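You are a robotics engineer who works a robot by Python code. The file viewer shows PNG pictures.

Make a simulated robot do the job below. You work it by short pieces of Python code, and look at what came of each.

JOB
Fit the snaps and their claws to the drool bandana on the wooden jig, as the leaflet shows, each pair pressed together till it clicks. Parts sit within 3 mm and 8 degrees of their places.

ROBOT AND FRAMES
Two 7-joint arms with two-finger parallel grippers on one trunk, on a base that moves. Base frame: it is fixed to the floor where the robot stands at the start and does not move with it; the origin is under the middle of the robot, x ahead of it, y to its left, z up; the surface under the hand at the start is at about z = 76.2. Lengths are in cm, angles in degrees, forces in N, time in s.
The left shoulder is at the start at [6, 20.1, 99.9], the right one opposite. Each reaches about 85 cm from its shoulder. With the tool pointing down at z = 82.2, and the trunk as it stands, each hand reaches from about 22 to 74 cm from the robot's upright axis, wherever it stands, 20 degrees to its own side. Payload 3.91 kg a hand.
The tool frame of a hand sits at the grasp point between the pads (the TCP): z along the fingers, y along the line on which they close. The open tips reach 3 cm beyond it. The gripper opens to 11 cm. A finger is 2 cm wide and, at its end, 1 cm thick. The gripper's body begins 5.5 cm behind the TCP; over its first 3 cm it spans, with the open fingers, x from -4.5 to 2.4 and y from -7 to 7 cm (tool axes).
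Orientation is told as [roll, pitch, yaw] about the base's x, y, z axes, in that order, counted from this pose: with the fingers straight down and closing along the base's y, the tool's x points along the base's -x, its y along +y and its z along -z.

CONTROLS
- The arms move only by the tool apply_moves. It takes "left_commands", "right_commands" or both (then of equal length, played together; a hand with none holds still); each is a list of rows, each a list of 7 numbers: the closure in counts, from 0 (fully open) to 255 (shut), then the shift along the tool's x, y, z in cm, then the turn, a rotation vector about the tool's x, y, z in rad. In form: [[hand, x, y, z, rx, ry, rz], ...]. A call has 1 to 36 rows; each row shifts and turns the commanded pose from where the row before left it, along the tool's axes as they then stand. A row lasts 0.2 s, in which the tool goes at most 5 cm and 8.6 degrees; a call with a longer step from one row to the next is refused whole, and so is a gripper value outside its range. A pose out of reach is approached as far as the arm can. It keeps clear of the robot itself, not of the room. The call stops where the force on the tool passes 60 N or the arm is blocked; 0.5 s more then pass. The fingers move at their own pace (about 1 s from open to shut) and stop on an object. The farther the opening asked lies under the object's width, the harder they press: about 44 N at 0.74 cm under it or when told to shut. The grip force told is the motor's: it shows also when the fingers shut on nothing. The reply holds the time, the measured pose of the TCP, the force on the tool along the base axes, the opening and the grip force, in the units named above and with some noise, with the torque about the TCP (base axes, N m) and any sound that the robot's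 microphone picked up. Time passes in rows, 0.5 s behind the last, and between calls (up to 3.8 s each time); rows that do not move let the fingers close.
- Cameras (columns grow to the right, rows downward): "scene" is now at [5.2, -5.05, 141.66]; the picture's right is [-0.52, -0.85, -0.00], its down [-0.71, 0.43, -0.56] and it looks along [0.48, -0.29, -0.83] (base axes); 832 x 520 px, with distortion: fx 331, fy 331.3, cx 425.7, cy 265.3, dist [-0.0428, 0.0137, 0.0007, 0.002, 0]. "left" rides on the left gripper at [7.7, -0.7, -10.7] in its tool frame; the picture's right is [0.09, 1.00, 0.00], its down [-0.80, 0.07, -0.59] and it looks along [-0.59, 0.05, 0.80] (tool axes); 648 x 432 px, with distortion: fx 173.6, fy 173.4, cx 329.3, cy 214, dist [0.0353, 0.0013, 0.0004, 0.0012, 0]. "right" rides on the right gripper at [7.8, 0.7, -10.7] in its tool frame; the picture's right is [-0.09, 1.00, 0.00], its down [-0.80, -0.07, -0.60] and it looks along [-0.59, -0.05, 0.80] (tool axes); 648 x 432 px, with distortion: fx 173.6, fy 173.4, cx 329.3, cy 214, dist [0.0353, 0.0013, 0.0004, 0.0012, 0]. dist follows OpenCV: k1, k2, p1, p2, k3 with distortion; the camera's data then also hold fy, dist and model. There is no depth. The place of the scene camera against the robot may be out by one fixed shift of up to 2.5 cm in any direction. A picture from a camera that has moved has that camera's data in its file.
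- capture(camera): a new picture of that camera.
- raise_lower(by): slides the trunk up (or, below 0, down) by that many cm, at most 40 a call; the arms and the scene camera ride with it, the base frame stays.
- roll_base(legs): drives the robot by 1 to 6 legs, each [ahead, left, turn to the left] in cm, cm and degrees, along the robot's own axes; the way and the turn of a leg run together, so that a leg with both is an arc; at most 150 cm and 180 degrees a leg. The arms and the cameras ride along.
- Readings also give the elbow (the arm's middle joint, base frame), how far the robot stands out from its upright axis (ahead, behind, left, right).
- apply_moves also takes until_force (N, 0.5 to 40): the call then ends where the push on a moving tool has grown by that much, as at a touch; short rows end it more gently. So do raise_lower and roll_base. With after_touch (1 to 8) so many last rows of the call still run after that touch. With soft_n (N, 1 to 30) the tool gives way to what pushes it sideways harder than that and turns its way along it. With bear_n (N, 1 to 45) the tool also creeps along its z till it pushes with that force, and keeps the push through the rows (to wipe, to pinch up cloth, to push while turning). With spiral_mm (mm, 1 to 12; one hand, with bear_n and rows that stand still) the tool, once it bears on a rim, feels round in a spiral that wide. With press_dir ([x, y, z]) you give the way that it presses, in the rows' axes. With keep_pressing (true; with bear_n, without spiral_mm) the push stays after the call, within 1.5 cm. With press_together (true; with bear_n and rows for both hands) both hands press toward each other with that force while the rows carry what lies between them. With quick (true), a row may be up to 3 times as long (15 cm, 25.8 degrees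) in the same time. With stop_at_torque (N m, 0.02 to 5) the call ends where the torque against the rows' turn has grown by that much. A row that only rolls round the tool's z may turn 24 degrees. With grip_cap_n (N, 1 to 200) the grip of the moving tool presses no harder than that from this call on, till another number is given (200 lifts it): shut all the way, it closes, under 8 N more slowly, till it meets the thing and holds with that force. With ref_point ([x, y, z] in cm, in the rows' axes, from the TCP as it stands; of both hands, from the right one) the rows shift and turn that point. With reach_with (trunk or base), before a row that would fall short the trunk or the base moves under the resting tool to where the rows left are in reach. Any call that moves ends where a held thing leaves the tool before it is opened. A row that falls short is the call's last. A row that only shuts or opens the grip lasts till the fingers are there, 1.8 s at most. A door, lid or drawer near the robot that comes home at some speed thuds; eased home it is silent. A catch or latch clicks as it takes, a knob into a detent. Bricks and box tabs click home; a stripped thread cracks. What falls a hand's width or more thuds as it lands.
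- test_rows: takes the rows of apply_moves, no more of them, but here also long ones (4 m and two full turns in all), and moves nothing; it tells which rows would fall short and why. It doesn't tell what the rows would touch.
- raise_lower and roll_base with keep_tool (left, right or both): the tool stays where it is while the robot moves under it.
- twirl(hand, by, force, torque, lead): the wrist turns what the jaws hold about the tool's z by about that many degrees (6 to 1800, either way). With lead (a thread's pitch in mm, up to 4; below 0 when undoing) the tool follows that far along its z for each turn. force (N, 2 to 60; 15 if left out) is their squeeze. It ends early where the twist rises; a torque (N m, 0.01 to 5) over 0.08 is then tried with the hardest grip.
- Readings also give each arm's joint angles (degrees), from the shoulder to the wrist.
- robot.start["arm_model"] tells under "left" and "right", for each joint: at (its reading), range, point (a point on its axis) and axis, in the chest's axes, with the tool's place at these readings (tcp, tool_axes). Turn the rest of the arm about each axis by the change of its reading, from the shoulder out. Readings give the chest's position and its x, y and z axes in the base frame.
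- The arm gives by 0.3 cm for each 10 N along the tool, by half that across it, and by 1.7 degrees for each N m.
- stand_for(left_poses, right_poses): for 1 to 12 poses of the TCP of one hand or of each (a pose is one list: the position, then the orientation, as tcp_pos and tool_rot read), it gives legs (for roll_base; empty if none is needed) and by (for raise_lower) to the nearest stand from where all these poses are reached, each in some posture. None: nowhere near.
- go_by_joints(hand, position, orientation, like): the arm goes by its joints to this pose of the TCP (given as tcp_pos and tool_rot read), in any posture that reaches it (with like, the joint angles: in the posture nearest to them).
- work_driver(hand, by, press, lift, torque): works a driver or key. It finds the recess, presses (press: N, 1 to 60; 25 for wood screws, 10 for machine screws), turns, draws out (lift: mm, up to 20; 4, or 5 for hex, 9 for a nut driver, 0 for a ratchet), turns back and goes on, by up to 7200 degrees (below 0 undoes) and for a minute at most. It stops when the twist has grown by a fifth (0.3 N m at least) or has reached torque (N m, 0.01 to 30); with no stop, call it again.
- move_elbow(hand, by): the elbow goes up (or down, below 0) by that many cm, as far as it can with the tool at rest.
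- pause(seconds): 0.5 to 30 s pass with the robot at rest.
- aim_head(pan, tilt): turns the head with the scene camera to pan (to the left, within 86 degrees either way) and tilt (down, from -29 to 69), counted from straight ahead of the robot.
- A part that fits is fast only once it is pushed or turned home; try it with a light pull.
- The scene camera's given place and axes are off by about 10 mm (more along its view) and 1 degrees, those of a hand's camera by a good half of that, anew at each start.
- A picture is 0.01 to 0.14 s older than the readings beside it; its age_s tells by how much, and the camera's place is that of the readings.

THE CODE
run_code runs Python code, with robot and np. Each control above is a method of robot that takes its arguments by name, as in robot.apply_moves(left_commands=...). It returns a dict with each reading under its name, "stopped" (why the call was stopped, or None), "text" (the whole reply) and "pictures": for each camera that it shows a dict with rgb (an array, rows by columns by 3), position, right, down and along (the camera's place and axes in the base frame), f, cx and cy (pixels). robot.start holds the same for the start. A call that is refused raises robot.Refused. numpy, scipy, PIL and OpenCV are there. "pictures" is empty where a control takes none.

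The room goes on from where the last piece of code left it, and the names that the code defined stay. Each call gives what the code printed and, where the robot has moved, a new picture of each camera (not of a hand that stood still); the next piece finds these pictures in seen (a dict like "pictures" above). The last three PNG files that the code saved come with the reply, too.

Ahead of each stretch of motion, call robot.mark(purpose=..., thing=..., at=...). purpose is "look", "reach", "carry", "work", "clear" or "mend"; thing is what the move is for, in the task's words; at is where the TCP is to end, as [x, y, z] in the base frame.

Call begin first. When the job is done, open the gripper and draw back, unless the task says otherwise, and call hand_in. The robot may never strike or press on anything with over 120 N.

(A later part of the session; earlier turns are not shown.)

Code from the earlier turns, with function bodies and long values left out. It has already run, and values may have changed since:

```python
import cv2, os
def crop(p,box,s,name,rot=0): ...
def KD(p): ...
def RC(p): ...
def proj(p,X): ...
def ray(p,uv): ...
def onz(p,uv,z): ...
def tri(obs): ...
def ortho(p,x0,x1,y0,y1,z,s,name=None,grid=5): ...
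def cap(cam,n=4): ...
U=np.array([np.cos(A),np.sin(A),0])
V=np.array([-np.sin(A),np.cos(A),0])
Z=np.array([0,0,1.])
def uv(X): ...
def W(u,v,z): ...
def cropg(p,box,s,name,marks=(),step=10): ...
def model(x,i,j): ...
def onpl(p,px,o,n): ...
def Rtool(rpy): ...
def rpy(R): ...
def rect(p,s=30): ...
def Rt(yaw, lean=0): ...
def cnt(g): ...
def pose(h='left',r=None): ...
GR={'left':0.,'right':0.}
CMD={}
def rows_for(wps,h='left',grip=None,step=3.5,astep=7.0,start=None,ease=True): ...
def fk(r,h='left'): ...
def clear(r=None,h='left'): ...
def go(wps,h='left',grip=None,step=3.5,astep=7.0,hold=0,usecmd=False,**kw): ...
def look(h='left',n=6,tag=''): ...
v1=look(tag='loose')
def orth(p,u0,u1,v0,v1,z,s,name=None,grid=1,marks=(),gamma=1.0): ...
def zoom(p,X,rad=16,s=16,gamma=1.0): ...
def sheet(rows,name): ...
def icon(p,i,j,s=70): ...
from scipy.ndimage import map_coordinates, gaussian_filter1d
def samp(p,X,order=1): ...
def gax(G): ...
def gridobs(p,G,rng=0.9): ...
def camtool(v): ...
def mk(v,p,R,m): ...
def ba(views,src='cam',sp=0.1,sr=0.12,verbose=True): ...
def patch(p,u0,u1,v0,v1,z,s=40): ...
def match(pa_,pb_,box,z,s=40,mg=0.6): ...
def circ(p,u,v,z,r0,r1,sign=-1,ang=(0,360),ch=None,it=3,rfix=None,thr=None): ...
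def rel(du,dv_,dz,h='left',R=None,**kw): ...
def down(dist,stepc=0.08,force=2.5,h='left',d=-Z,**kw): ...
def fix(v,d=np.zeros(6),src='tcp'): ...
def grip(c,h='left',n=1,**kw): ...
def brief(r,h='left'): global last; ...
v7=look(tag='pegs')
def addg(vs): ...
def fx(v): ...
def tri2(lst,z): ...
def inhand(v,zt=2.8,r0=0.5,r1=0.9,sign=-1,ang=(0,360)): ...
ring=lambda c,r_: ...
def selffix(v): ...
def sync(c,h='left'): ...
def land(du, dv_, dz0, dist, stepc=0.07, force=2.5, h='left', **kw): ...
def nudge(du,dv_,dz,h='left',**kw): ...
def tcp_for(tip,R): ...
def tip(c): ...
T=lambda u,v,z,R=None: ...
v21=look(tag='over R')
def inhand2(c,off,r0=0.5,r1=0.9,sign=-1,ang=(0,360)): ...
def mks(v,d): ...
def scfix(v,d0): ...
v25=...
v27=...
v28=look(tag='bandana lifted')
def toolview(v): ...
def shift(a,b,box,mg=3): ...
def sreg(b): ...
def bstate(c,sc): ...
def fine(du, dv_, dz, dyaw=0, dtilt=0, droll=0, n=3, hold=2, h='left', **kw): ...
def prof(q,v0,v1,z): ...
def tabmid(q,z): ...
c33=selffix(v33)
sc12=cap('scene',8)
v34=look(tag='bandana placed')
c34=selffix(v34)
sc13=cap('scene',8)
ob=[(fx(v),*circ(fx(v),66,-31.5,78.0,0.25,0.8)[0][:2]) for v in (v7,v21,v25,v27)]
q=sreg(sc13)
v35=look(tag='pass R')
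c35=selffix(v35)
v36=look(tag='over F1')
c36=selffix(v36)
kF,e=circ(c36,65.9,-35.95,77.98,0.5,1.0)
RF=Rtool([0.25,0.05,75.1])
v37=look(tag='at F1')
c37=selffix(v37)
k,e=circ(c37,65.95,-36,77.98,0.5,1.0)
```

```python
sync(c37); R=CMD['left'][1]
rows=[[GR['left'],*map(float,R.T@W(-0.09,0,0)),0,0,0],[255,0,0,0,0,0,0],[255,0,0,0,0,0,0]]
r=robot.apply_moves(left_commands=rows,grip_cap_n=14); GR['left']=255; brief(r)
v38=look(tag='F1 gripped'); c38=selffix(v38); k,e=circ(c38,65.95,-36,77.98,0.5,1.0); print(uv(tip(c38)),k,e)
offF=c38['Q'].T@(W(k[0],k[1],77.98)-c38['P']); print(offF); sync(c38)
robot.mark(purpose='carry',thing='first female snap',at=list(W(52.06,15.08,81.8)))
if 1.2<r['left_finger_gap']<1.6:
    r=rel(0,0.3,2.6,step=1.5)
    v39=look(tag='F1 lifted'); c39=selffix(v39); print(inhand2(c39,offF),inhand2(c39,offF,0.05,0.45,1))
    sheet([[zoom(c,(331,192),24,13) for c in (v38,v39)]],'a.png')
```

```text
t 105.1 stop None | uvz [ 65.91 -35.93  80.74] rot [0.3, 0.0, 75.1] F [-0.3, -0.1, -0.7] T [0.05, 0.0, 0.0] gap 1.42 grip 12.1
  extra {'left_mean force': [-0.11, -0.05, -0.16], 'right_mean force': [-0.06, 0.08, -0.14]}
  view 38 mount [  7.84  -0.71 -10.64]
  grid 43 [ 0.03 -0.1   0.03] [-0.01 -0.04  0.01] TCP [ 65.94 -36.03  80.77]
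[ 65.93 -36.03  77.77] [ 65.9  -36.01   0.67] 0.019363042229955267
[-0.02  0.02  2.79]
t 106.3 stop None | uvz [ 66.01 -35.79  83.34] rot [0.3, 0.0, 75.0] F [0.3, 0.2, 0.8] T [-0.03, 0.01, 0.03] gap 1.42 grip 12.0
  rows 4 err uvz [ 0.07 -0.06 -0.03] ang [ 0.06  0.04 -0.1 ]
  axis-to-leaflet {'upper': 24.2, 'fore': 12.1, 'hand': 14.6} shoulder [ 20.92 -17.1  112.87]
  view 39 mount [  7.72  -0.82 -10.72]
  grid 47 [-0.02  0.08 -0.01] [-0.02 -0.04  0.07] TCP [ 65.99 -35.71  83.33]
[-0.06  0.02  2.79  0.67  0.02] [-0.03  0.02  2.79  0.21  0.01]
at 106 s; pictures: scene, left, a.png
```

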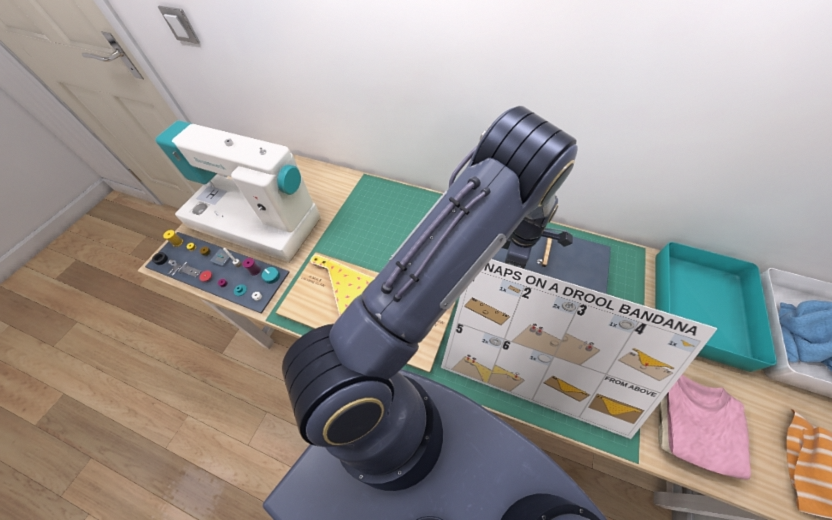

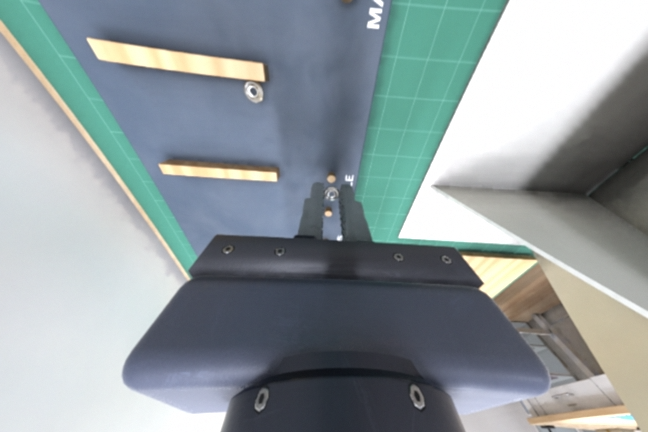

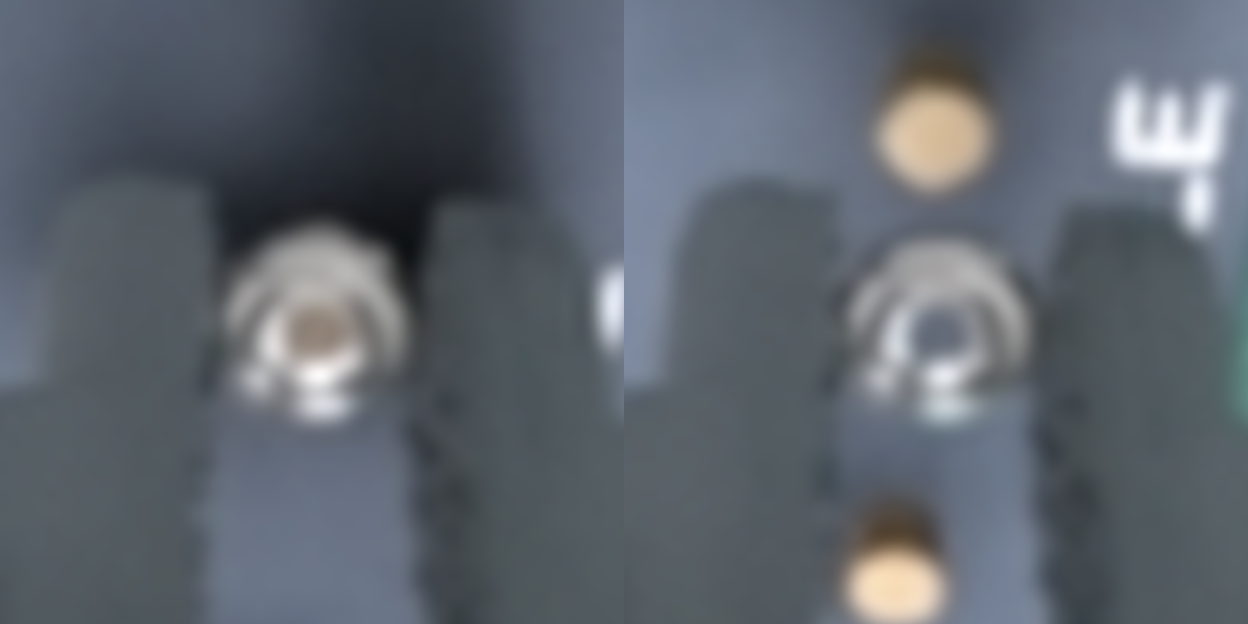

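```python
sync(c39); offF=np.array([-0.04,0.01,2.79]); RF=Rt(75.1)
r=go([(W(64.5,-27,85),RF),(W(61.5,-10,85.5),None),(W(53.2,12.5,84.8),None),(W(52.05,15.05,82.65),None)],usecmd=True)
v40=look(tag='F1 over L1'); c40=selffix(v40); print(uv(c40['P']+c40['Q']@offF),rpy(c40['Q']),circ(c40,52.02,12.5,78.72,0.15,0.8,1,ch=(1,1,0))[0])
orth(c40,50,54,10,17,78.72,170,'b.png',marks=[(52.01,12.53,.4),(52.06,15.08,.4)],grid=0.5)
```

```text
t 110.9 stop None | uvz [52.  15.1 82.6] rot [-0.2, 0.0, 75.0] F [-0.2, 0.5, 0.3] T [0.03, -0.01, 0.01] gap 1.4 grip 12.2
  rows 18 err uvz [-0.05  0.05 -0.05] ang [-0.05 -0.19 -0.1 ]
  axis-to-leaflet {'upper': 32.8, 'fore': 38.5, 'hand': 41.6} shoulder [ 20.76 -16.96 112.88]
  view 40 mount [  7.94  -0.77 -10.69]
  grid 87 [-0.07 -0.09 -0.02] [-0.03  0.02  0.06] TCP [51.93 15.01 82.58]
[51.93 15.05 79.79] [-0.19  0.04 75.06] [51.98 12.52  0.41]
at 111 s; pictures: scene, left, b.png
```

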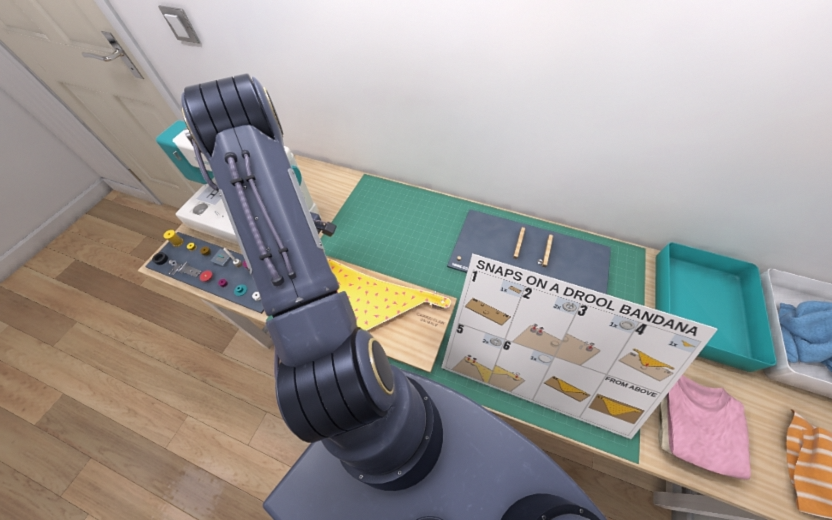

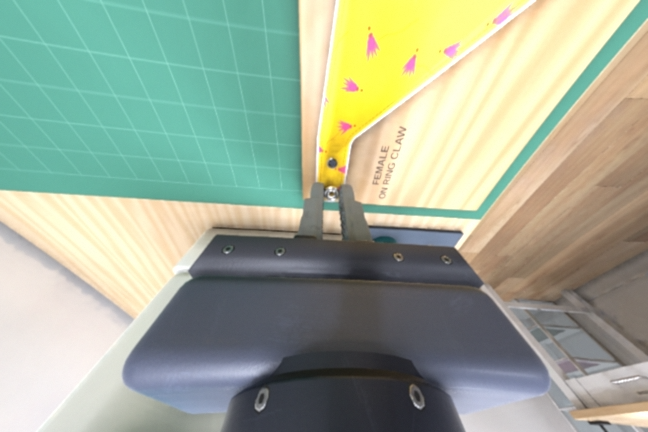

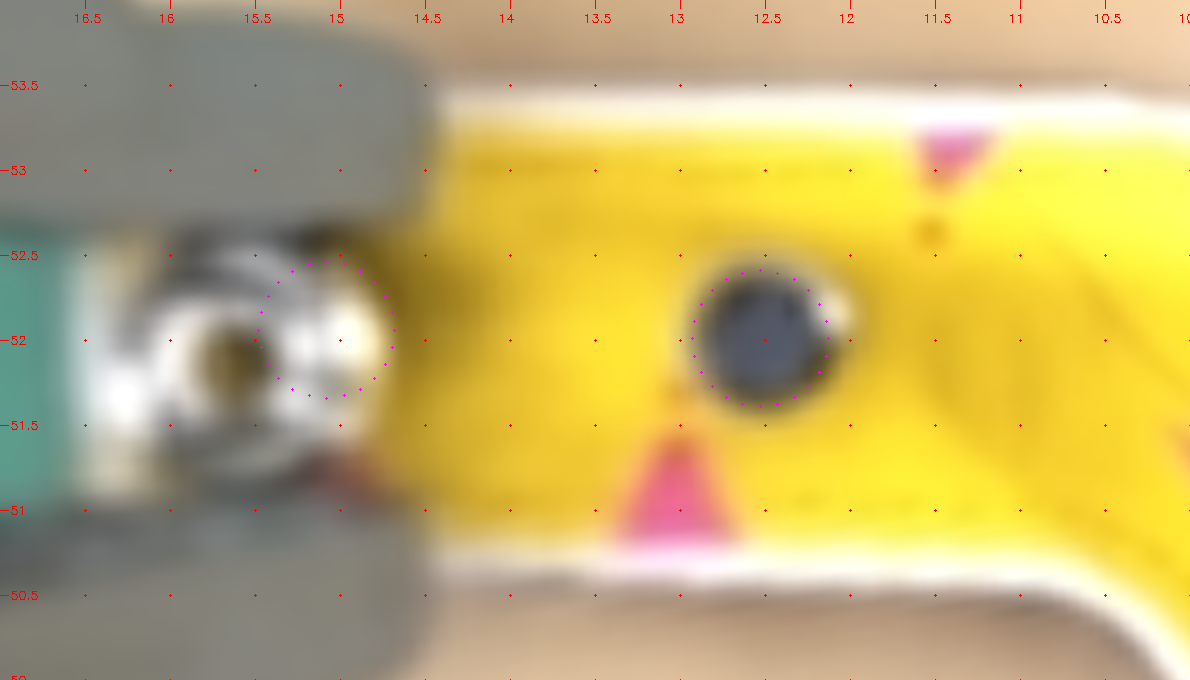

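```python
sync(c40)
r=land(0.10,0.03,0.4,0.8,stepc=0.06)
v41=look(tag='F1 touch'); c41=selffix(v41); print(uv(c41['P']+c41['Q']@offF),'tip',uv(tip(c41)),circ(c41,52.02,12.5,78.72,0.15,0.8,1,ch=(1,1,0))[0],inhand2(c41,offF,0.05,0.45,1))
orth(c41,50,54,10,17,78.72,170,'b.png',marks=[(52.01,12.53,.4),(52.06,15.08,.4)],grid=0.5)
```

```text
t 113.4 stop stopped in row 10 (left hand): the force on the tool changed by as much as was asked; the commanded pose now lies on the row's line, as far along as the tool got | uvz [52.04 15.   82.11] rot [0.0, 0.1, 75.1] F [-1.6, -0.4, -0.3] T [0.03, 0.1, 0.0] gap 1.4 grip 12.0
  extra {'heard': 'snap'}
  view 41 mount [  7.72  -0.74 -10.65]
  grid 87 [ 0.01  0.05 -0.13] [ 0.03 -0.03 -0.04] TCP [52.04 15.05 81.98]
[52.03 15.09 79.19] tip [52.04 15.05 78.98] [51.97 12.55  0.41] [-0.01  0.02  2.79  0.19  0.01]
at 113 s; pictures: scene, left, b.png
```

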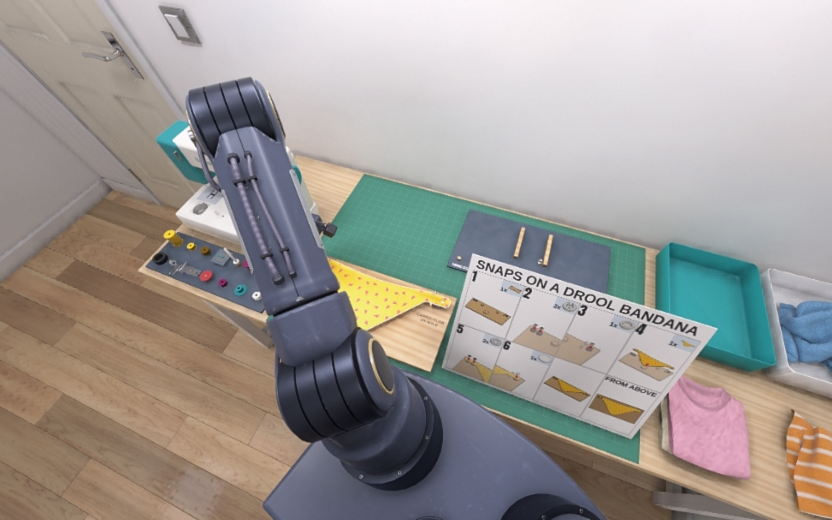

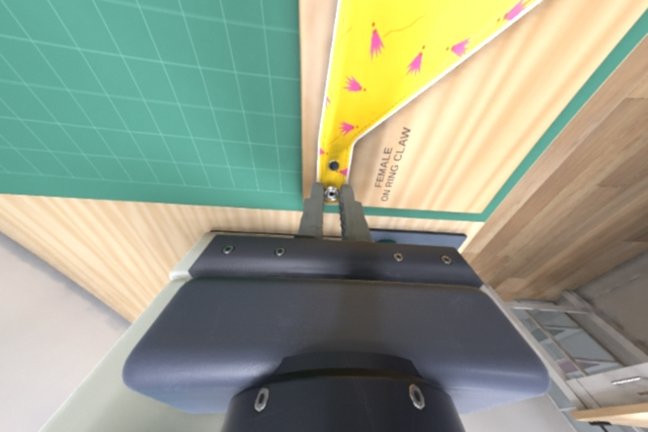

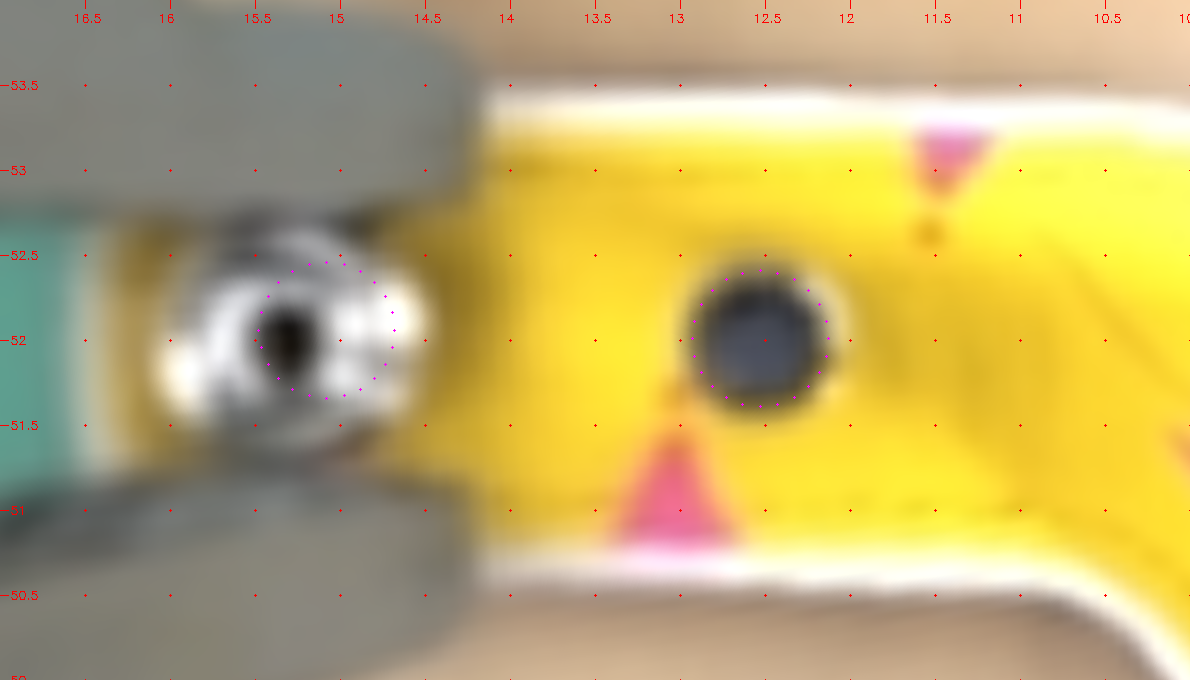

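```python
print(last['text'][-300:])
sync(c41)
robot.mark(purpose='work',thing='first female snap and ring claw',at=list(W(52.04,15.05,81.8)))
r=down(0.9,stepc=0.07,force=12,grip_cap_n=30)
v42=look(tag='F1 pressed'); c42=selffix(v42); print(uv(c42['P']+c42['Q']@offF),'tip',uv(tip(c42)),circ(c42,52.02,12.5,78.72,0.15,0.8,1,ch=(1,1,0))[0],inhand2(c42,offF,0.05,0.45,1))
orth(c42,50,54,10,17,78.72,170,'b.png',marks=[(52.01,12.53,.4),(52.06,15.08,.4)],grid=0.5)
```

```text
0, 112.88]
chest axes: [[0.8632, -0.5048, -0.0009], [0.5048, 0.8632, -0.0005], [0.001, 0.0, 1.0]]
head pan, tilt: [36.1, 58.1]
heard: snap
stopped in row 10 (left hand): the force on the tool changed by as much as was asked; the commanded pose now lies on the row's line, as far along as the tool got
t 116.2 stop stopped in row 11 (left hand): the force on the tool changed by as much as was asked; the commanded pose now lies on the row's line, as far along as the tool got | uvz [52.22 15.06 81.96] rot [0.2, 0.0, 75.1] F [-2.5, 0.4, 2.4] T [0.01, 0.08, -0.02] gap 1.43 grip 24.9
  went 0.15
  view 42 mount [  7.82  -0.59 -10.53]
  grid 86 [-0.13  0.02 -0.06] [-0.05 -0.01 -0.03] TCP [52.09 15.08 81.9 ]
[52.07 15.11 79.11] tip [52.08 15.07 78.9 ] [52.01 12.54  0.43] [-0.01  0.02  2.79  0.2   0.01]
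at 116 s; pictures: scene, b.png
```

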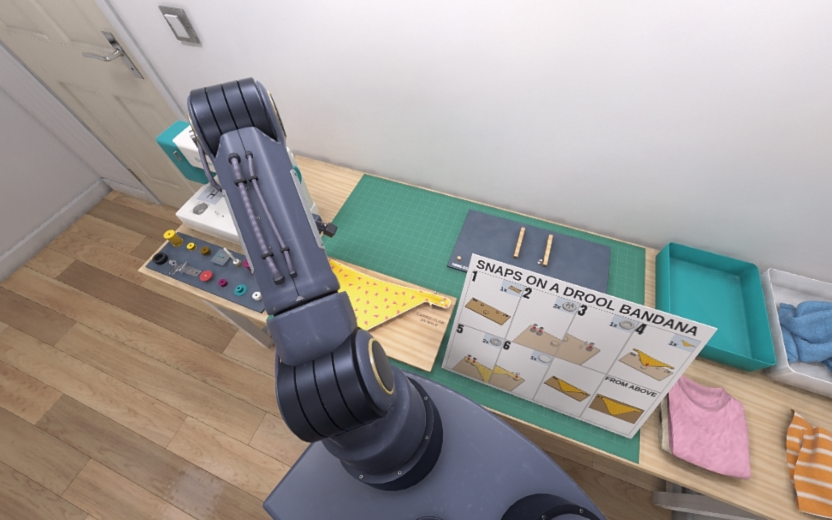

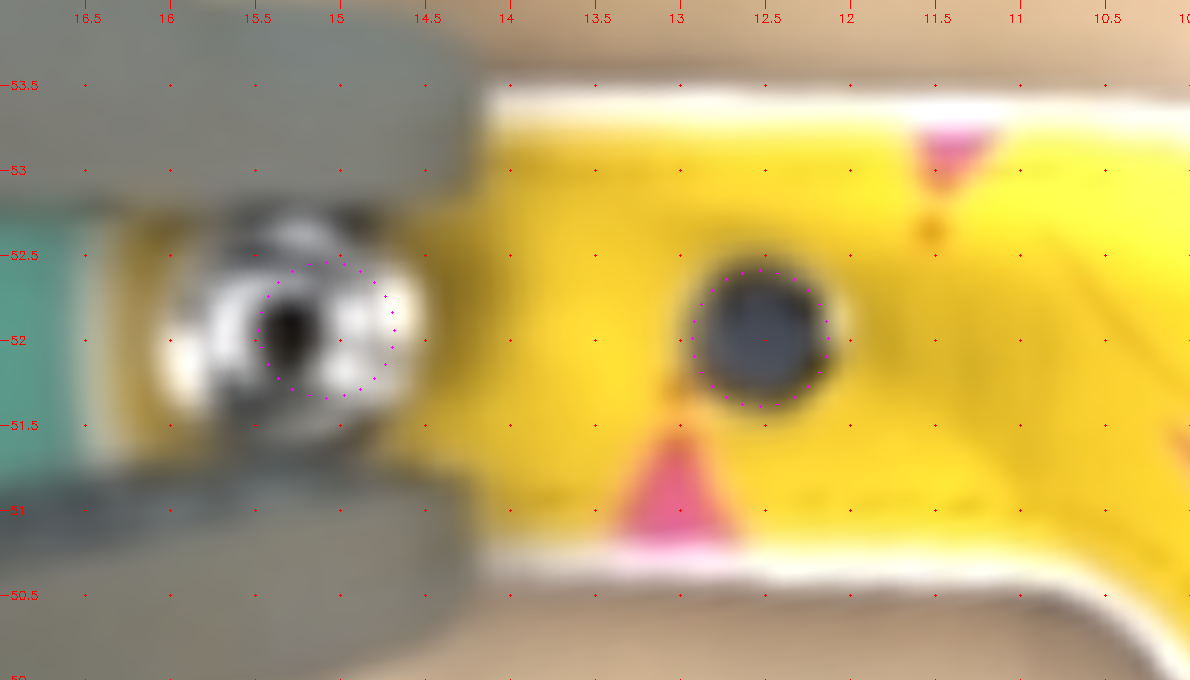

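```python
sync(c42)
r=nudge(0,0,0.22)
v43=look(tag='F1 pull'); c43=selffix(v43); print('tip',uv(tip(c43)))
print('tab shift px',shift(v42,v43,(318,150,350,180)),shift(v42,v43,(335,115,360,140)),'jig text shift px',shift(v42,v43,(372,135,410,205)))
sheet([[zoom(c,(340,180),45,7) for c in (v42,v43)]],'a.png')
```

```text
t 116.6 stop None | uvz [52.1  14.97 81.95] rot [0.2, 0.0, 75.1] F [-1.7, 0.5, -0.2] T [0.03, 0.07, 0.03] gap 1.43 grip 24.9
  view 43 mount [  7.63  -0.71 -10.78]
  grid 86 [0.   0.11 0.01] [-0.06  0.01 -0.03] TCP [52.1  15.08 81.96]
tip [52.09 15.07 78.96]
tab shift px [0.02 0.09] [-0.03 -0.05] jig text shift px [-0.22 -0.29]
at 117 s; pictures: scene, a.png
```

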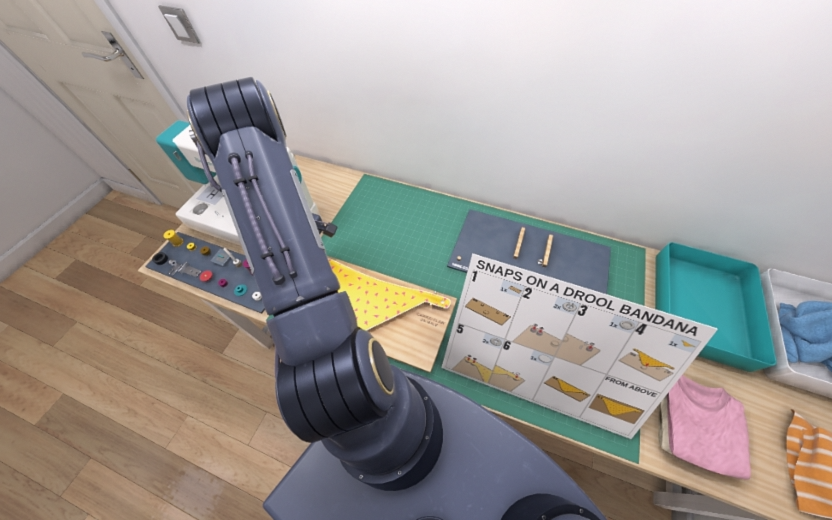

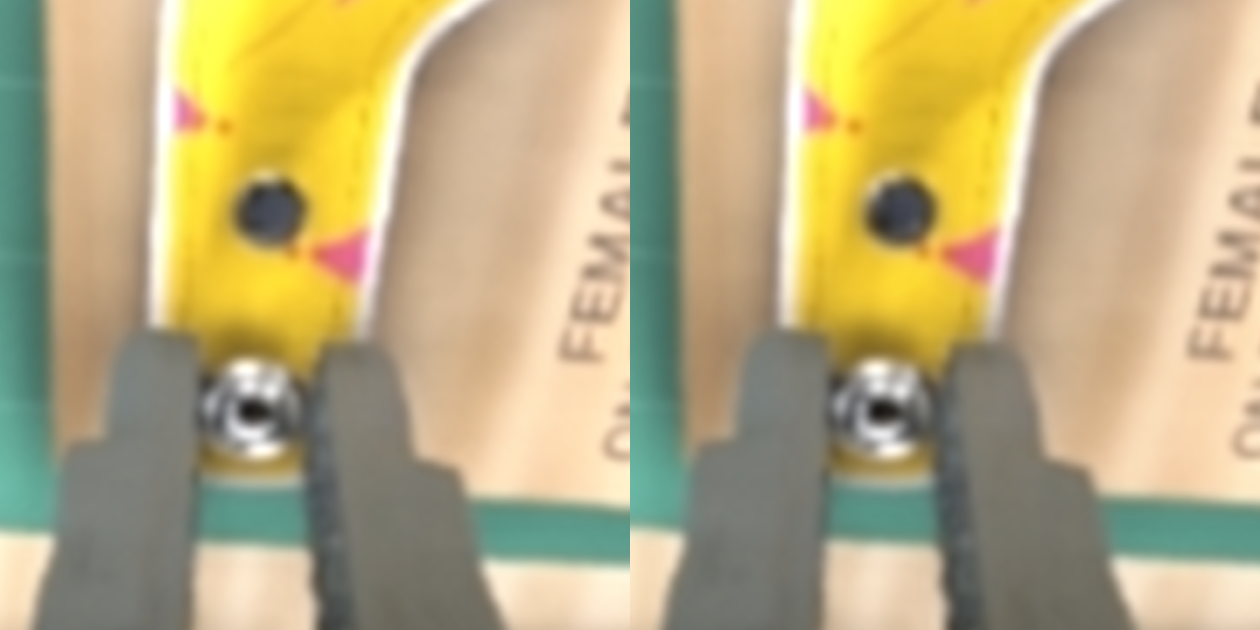

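```python
robot.mark(purpose='clear',thing='first female snap',at=list(W(52.1,15.05,85)))
r=grip(cnt(2.4),grip_cap_n=14); sync(c43)
r=rel(0,-0.1,3,step=1.5)
v44=look(tag='F1 done'); c44=selffix(v44); print(circ(c44,52.02,12.5,78.72,0.15,0.8,1,ch=(1,1,0))[0],circ(c44,52.06,15.1,79.1,0.05,0.45,1)[0])
orth(c44,50,54,10,17,78.72,170,'b.png',marks=[(52.01,12.53,.4),(52.06,15.08,.4)],grid=0.5)
for c in (c36,c37,c38,c39):
    kk=circ(c,72.63,-42.83,77.2,0.05,0.45,1)[0]
    vs=np.arange(-45,-43,0.01); im,_=samp(c,np.linspace(73.8,75,15)[None,:,None]*U+vs[:,None,None]*V+78.3*Z); g_=gaussian_filter1d(im.mean((1,2)),3,order=1)
    print(kk,'rail',round(vs[g_.argmin()],2),round(vs[g_.argmax()],2),uv(c['position']))
```

```text
t 117.4 stop None | uvz [52.17 15.03 82.03] rot [0.1, -0.1, 75.0] F [0.7, 1.1, 2.8] T [-0.02, -0.02, -0.03] gap 2.4 grip 0.2
  extra {'left_mean force': [-0.55, 0.2, 1.3], 'right_mean force': [-0.41, -0.38, -0.13]}
t 118.7 stop None | uvz [52.13 14.87 85.06] rot [0.2, 0.0, 75.0] F [-0.4, 0.6, -0.3] T [-0.02, 0.02, -0.05] gap 2.4 grip 0.2
  rows 5 err uvz [ 0.03 -0.1   0.1 ] ang [ 0.05  0.19 -0.1 ]
  axis-to-leaflet {'upper': 33.0, 'fore': 38.9, 'hand': 41.4} shoulder [ 20.77 -16.97 112.88]
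  view 44 mount [  7.74  -0.75 -10.63]
  grid 104 [ 0.02  0.08 -0.01] [-0.03 -0.04  0.03] TCP [52.15 14.95 85.05]
[52.04 12.6   0.43] [52.16 15.21  0.21]
[ 72.69 -42.83   0.24] rail -43.57 -44.57 [ 66.56 -43.87  94.97]
[ 72.7  -42.84   0.24] rail -43.58 -44.57 [ 66.92 -44.08  92.09]
[ 72.7  -42.83   0.24] rail -43.57 -44.56 [ 66.78 -44.04  92.08]
[ 72.69 -42.83   0.23] rail -43.57 -44.57 [ 66.82 -43.72  94.65]
at 119 s; pictures: scene, left, b.png
```

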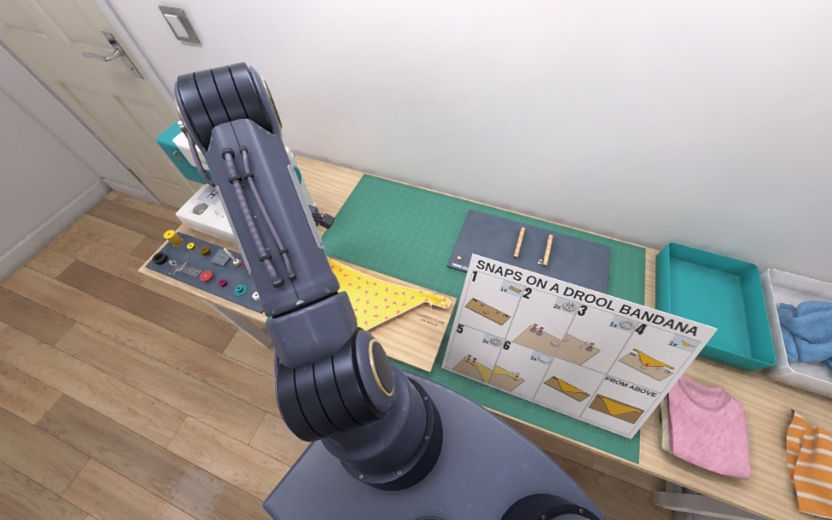

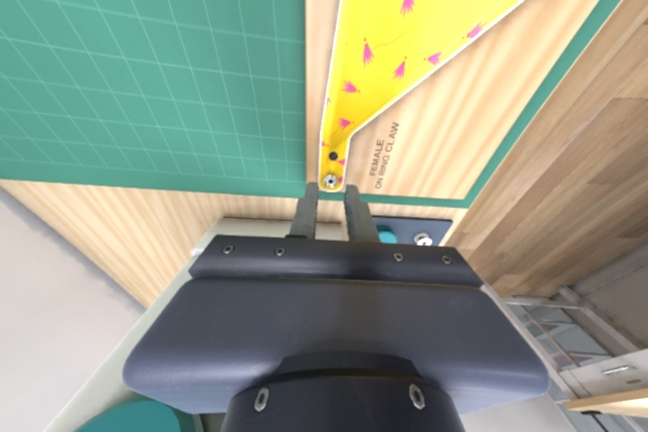

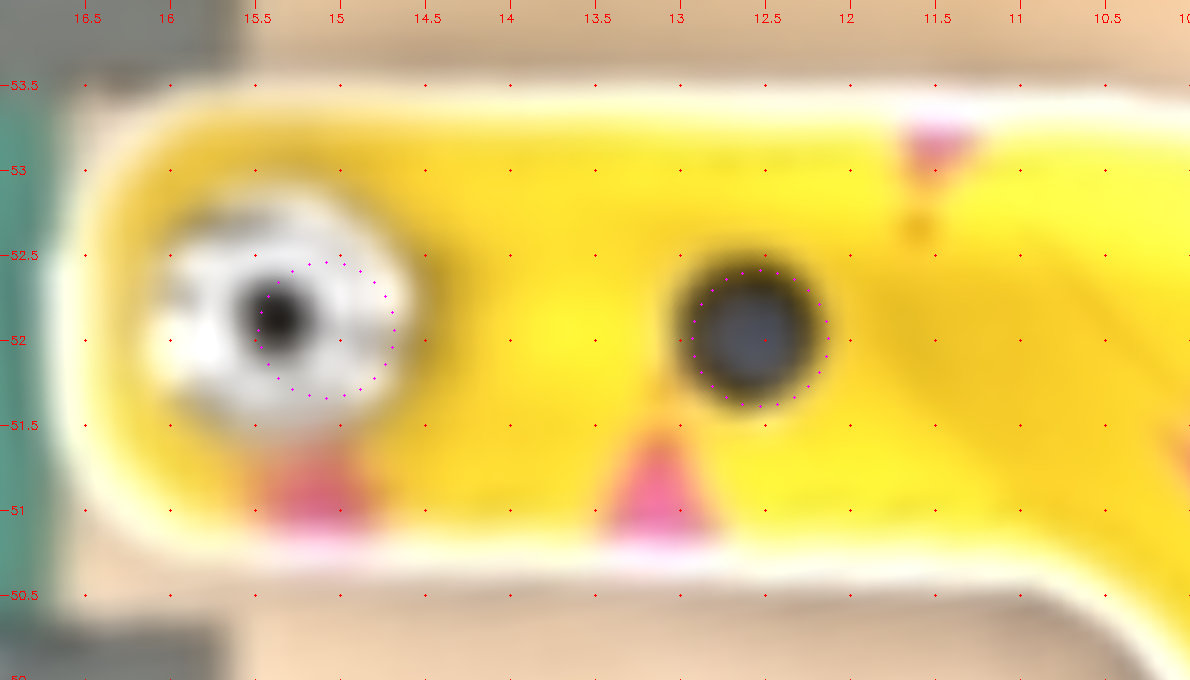

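```python
def oshift(pa_,pb_,box,z,s=50,mg=0.4,ch=(0,1,0)):
    f=lambda p,b:orth(p,*b,z,s,grid=0).astype(np.float32)@np.array(ch,np.float32)
    a=f(pa_,box); b=f(pb_,(box[0]-mg,box[1]+mg,box[2]-mg,box[3]+mg))
    hp=lambda x:x-cv2.GaussianBlur(x,(0,0),12)
    c=cv2.matchTemplate(hp(b),hp(a),cv2.TM_CCOEFF_NORMED); i,j=np.unravel_index(c.argmax(),c.shape); sub=lambda a,b,c:0.5*(a-c)/(a-2*b+c)
    try: return [round(float(-(i+sub(*c[i-1:i+2,j])-mg*s)/s),3),round(float(-(j+sub(*c[i,j-1:j+2])-mg*s)/s),3),round(float(c.max()),2)]
    except Exception: return None
boxes={'fl v9.5':(50.2,52.2,8.8,10.3),'fl v7':(50.1,52.1,6.3,7.8),'fl v5':(49.3,50.9,4,5.8),'fl u47':(46.7,48.2,4.6,6.4),'dot':(52.4,53.4,11,12)}
for nm,c in (('40',c40),('41',c41),('42',c42),('43',c43),('44',c44)):
    print(nm,{k:oshift(c34,c,b,78.8) for k,b in boxes.items()},'text',oshift(c34,c,(46,48.2,10,14),77.3))
sheet([[orth(c,44,55,3,18,78.8,48) for c in (c34,c44)]],'a.png')
```

```text
40 {'fl v9.5': [-0.008, 0.003, 0.95], 'fl v7': [-0.003, -0.001, 0.95], 'fl v5': [0.005, -0.013, 0.98], 'fl u47': [-0.007, -0.01, 0.97], 'dot': [-0.001, -0.003, 0.94]} text [-0.002, -0.011, 0.84]
41 {'fl v9.5': [-0.021, 0.002, 0.95], 'fl v7': [-0.022, -0.005, 0.95], 'fl v5': [-0.016, -0.023, 0.97], 'fl u47': [-0.029, -0.02, 0.96], 'dot': [-0.005, 0.01, 0.95]} text [-0.025, -0.002, 0.82]
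42 {'fl v9.5': [-0.01, 0.007, 0.94], 'fl v7': [-0.013, 0.007, 0.95], 'fl v5': [-0.007, -0.014, 0.97], 'fl u47': [-0.021, 0.003, 0.96], 'dot': [0.005, -0.005, 0.95]} text [-0.014, -0.005, 0.82]
43 {'fl v9.5': [-0.009, 0.015, 0.94], 'fl v7': [-0.013, 0.006, 0.96], 'fl v5': [-0.008, -0.019, 0.97], 'fl u47': [-0.028, 0.002, 0.97], 'dot': [0.016, 0.005, 0.94]} text [-0.002, -0.011, 0.82]
44 {'fl v9.5': [-0.001, 0.069, 0.96], 'fl v7': [-0.007, 0.051, 0.97], 'fl v5': [-0.007, 0.023, 0.99], 'fl u47': [-0.031, 0.045, 0.98], 'dot': [0.02, 0.087, 0.95]} text [-0.001, -0.01, 0.84]
at 119 s; pictures: a.png
```

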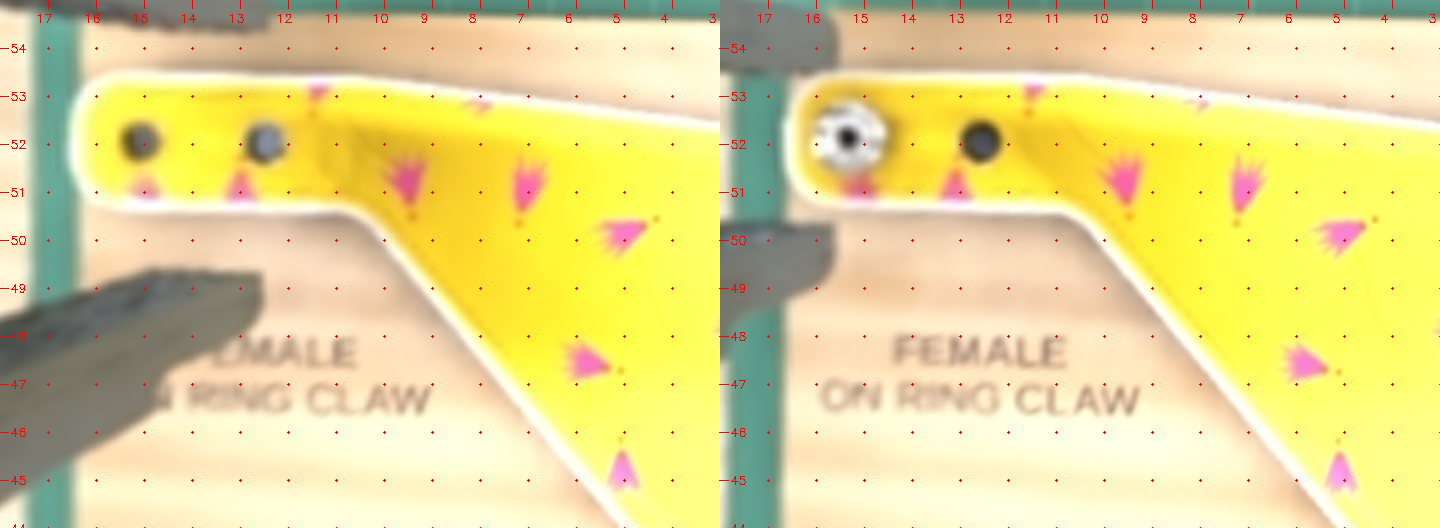

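```python
robot.mark(purpose='mend',thing='first female snap and ring claw',at=list(W(52.04,15.05,81.9)))
sync(c44)
r=go([(W(52.09,15.13,82.08),None)],usecmd=True,step=0.9,until_force=2.5)
v45=look(tag='F1 regrip'); c45=selffix(v45); print('tip',uv(tip(c45)),circ(c45,52.1,15.15,79.2,0.05,0.45,1)[0])
print({k:oshift(c34,c45,b,78.8) for k,b in boxes.items()})
orth(c45,50,54,10,17,78.72,170,'b.png',marks=[(52.01,12.53,.4),(52.06,15.08,.4)],grid=0.5)
```

```text
t 120.5 stop None | uvz [52.11 15.14 82.07] rot [0.2, 0.0, 75.0] F [0.3, -0.2, -0.3] T [0.01, -0.03, -0.03] gap 2.4 grip 0.1
  rows 6 err uvz [ 0.02  0.01 -0.01] ang [ 0.05  0.19 -0.1 ]
  axis-to-leaflet {'upper': 32.7, 'fore': 38.4, 'hand': 41.6} shoulder [ 20.76 -16.96 112.87]
  view 45 mount [  7.67  -0.7  -10.66]
  grid 86 [-0.06  0.02  0.  ] [-0.08 -0.01  0.02] TCP [52.04 15.16 82.07]
tip [52.03 15.15 79.07] [52.16 15.16  0.22]
{'fl v9.5': [-0.004, 0.074, 0.94], 'fl v7': [-0.012, 0.058, 0.95], 'fl v5': [-0.009, 0.019, 0.97], 'fl u47': [-0.034, 0.042, 0.97], 'dot': [0.027, 0.096, 0.94]}
at 120 s; pictures: scene, left, b.png
```

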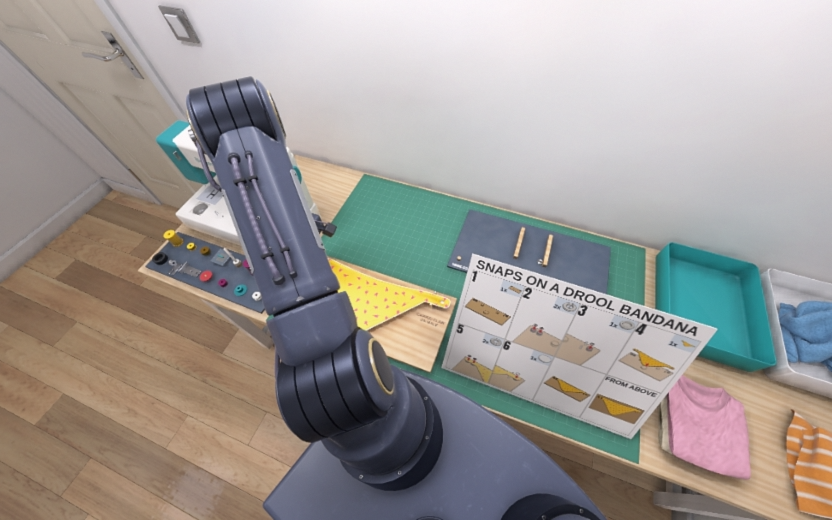

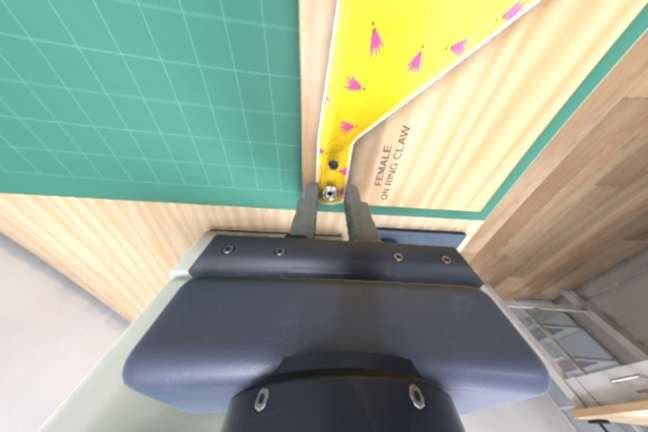

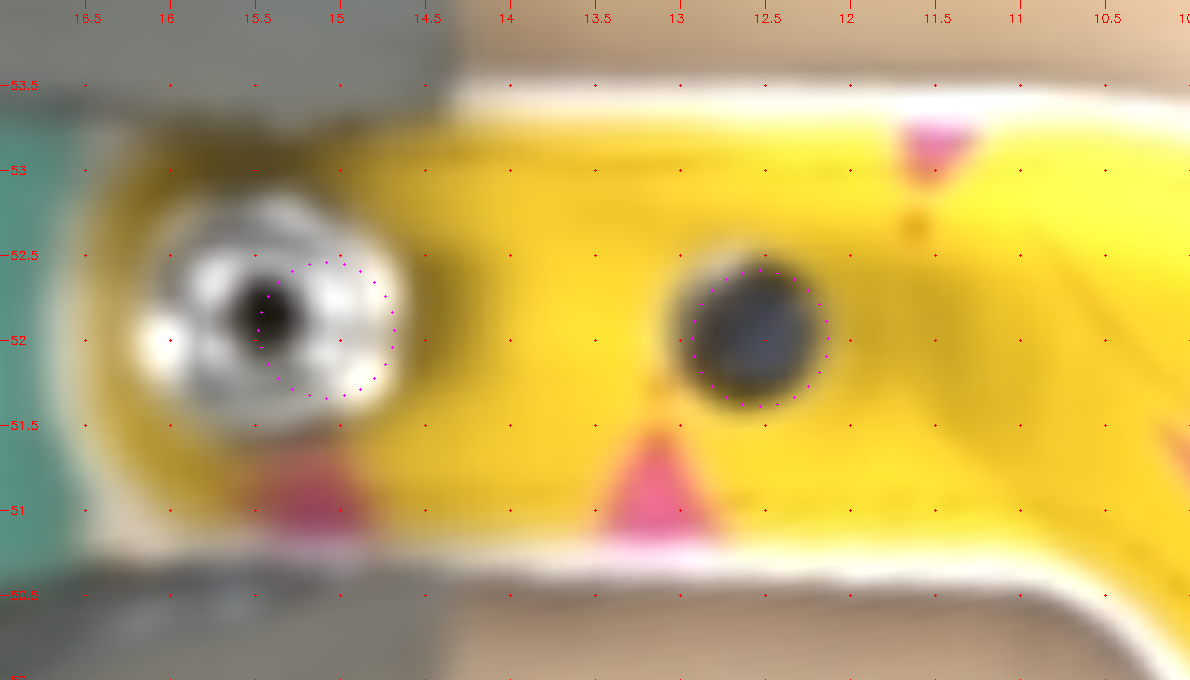

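```python
sync(c45); R=CMD['left'][1]
rows=[[255,0,0,0,0,0,0],[255,*map(float,R.T@W(0,-0.08,0)),0,0,0]]
r=robot.apply_moves(left_commands=rows,grip_cap_n=7.5); GR['left']=255; brief(r)
v46=look(tag='F1 recentred'); c46=selffix(v46); print('tip',uv(tip(c46)),circ(c46,52.05,15.1,79.2,0.05,0.45,1)[0])
print({k:oshift(c34,c46,b,78.8) for k,b in boxes.items()})
orth(c46,50,54,10,17,78.72,170,'b.png',marks=[(52.01,12.53,.4),(52.06,15.08,.4)],grid=0.5)
```

```text
t 122.3 stop None | uvz [52.05 14.92 81.96] rot [0.1, -0.2, 75.0] F [0.2, -0.2, -0.2] T [0.0, 0.03, 0.0] gap 1.46 grip 9.2
  view 46 mount [  7.57  -0.76 -10.68]
  grid 87 [-0.01  0.12  0.06] [-0.13 -0.11  0.02] TCP [52.03 15.04 82.02]
tip [52.03 15.05 79.02] [52.01 15.07  0.19]
{'fl v9.5': [-0.049, 0.039, 0.95], 'fl v7': [-0.052, 0.024, 0.95], 'fl v5': [-0.052, 0.003, 0.97], 'fl u47': [-0.069, 0.016, 0.97], 'dot': [-0.016, 0.047, 0.95]}
at 122 s; pictures: scene, left, b.png
```

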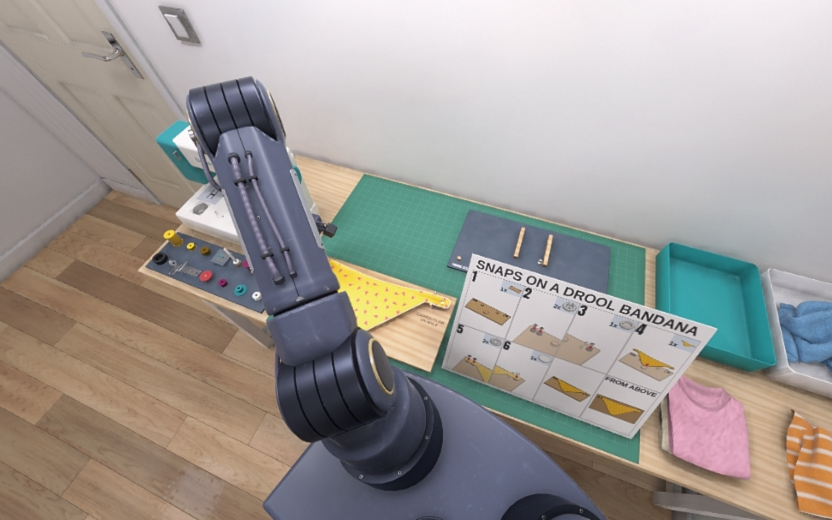

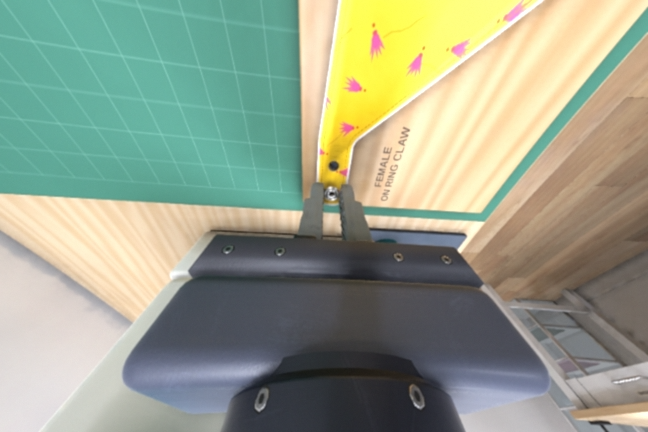

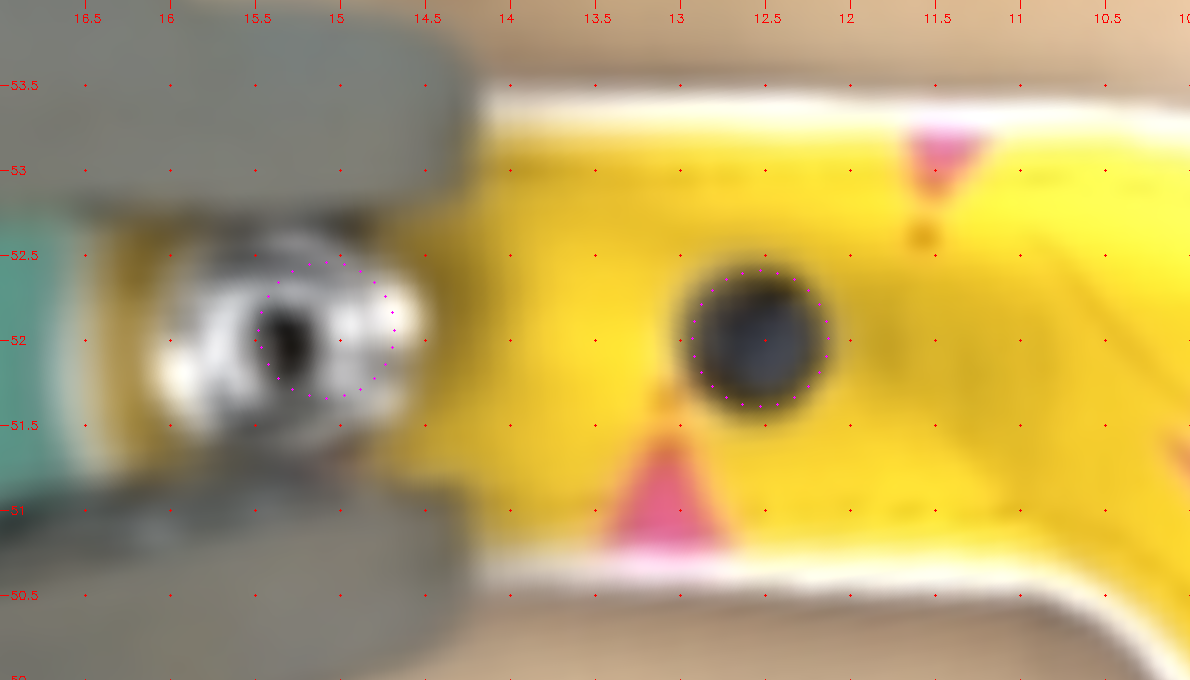

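```python
sync(c46)
r=down(0.6,stepc=0.06,force=4,grip_cap_n=14)
v47=look(tag='F1 reseated'); c47=selffix(v47); print('tip',uv(tip(c47)),circ(c47,52.05,15.1,79.1,0.05,0.45,1)[0])
print({k:oshift(c34,c47,b,78.8) for k,b in boxes.items()})
robot.mark(purpose='clear',thing='first female snap',at=list(W(52.05,14.95,85)))
r=grip(cnt(2.4)); sync(c47)
r=rel(0,-0.1,3,step=1.5)
v48=look(tag='F1 done'); c48=selffix(v48); print(circ(c48,52.02,12.5,78.72,0.15,0.8,1,ch=(1,1,0))[0],circ(c48,52.06,15.1,79.1,0.05,0.45,1)[0])
print({k:oshift(c34,c48,b,78.8) for k,b in boxes.items()})
orth(c48,50,54,10,17,78.72,170,'b.png',marks=[(52.01,12.53,.4),(52.06,15.08,.4)],grid=0.5)
```

```text
t 124.2 stop stopped in row 6 (left hand): the force on the tool changed by as much as was asked; the commanded pose now lies on the row's line, as far along as the tool got | uvz [52.02 14.93 81.87] rot [0.2, -0.2, 75.0] F [-0.9, 0.7, 0.0] T [0.01, 0.02, 0.0] gap 1.45 grip 13.1
  went 0.09
  view 47 mount [  7.66  -0.72 -10.73]
  grid 86 [0.02 0.1  0.05] [-0.12 -0.1   0.02] TCP [52.04 15.03 81.92]
tip [52.04 15.04 78.92] [52.01 15.06  0.2 ]
{'fl v9.5': [-0.044, 0.032, 0.94], 'fl v7': [-0.041, 0.027, 0.95], 'fl v5': [-0.042, 0.014, 0.97], 'fl u47': [-0.052, 0.021, 0.97], 'dot': [-0.024, 0.024, 0.95]}
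t 125.0 stop None | uvz [52.13 15.05 81.88] rot [0.2, -0.2, 75.0] F [0.2, -0.1, 0.7] T [-0.04, -0.02, 0.0] gap 2.44 grip 0.0
  extra {'left_mean force': [-0.25, -0.05, -0.34], 'right_mean force': [-0.16, -0.13, 0.05]}
t 126.2 stop None | uvz [52.13 14.89 84.85] rot [0.2, -0.2, 75.0] F [0.0, 0.0, 0.3] T [0.03, 0.02, 0.01] gap 2.44 grip 0.1
  rows 5 err uvz [ 0.08 -0.04 -0.07] ang [ 0.24  0.14 -0.1 ]
  axis-to-leaflet {'upper': 32.9, 'fore': 38.7, 'hand': 41.3} shoulder [ 20.77 -16.97 112.88]
  view 48 mount [  7.69  -0.66 -10.7 ]
  grid 99 [-0.05  0.02  0.01] [-0.1  -0.06 -0.  ] TCP [52.08 14.91 84.86]
[51.97 12.53  0.42] [52.01 15.07  0.21]
{'fl v9.5': [-0.033, 0.027, 0.96], 'fl v7': [-0.028, 0.026, 0.98], 'fl v5': [-0.033, 0.022, 0.99], 'fl u47': [-0.04, 0.031, 0.99], 'dot': [-0.018, 0.031, 0.95]}
at 126 s; pictures: scene, left, b.png
```

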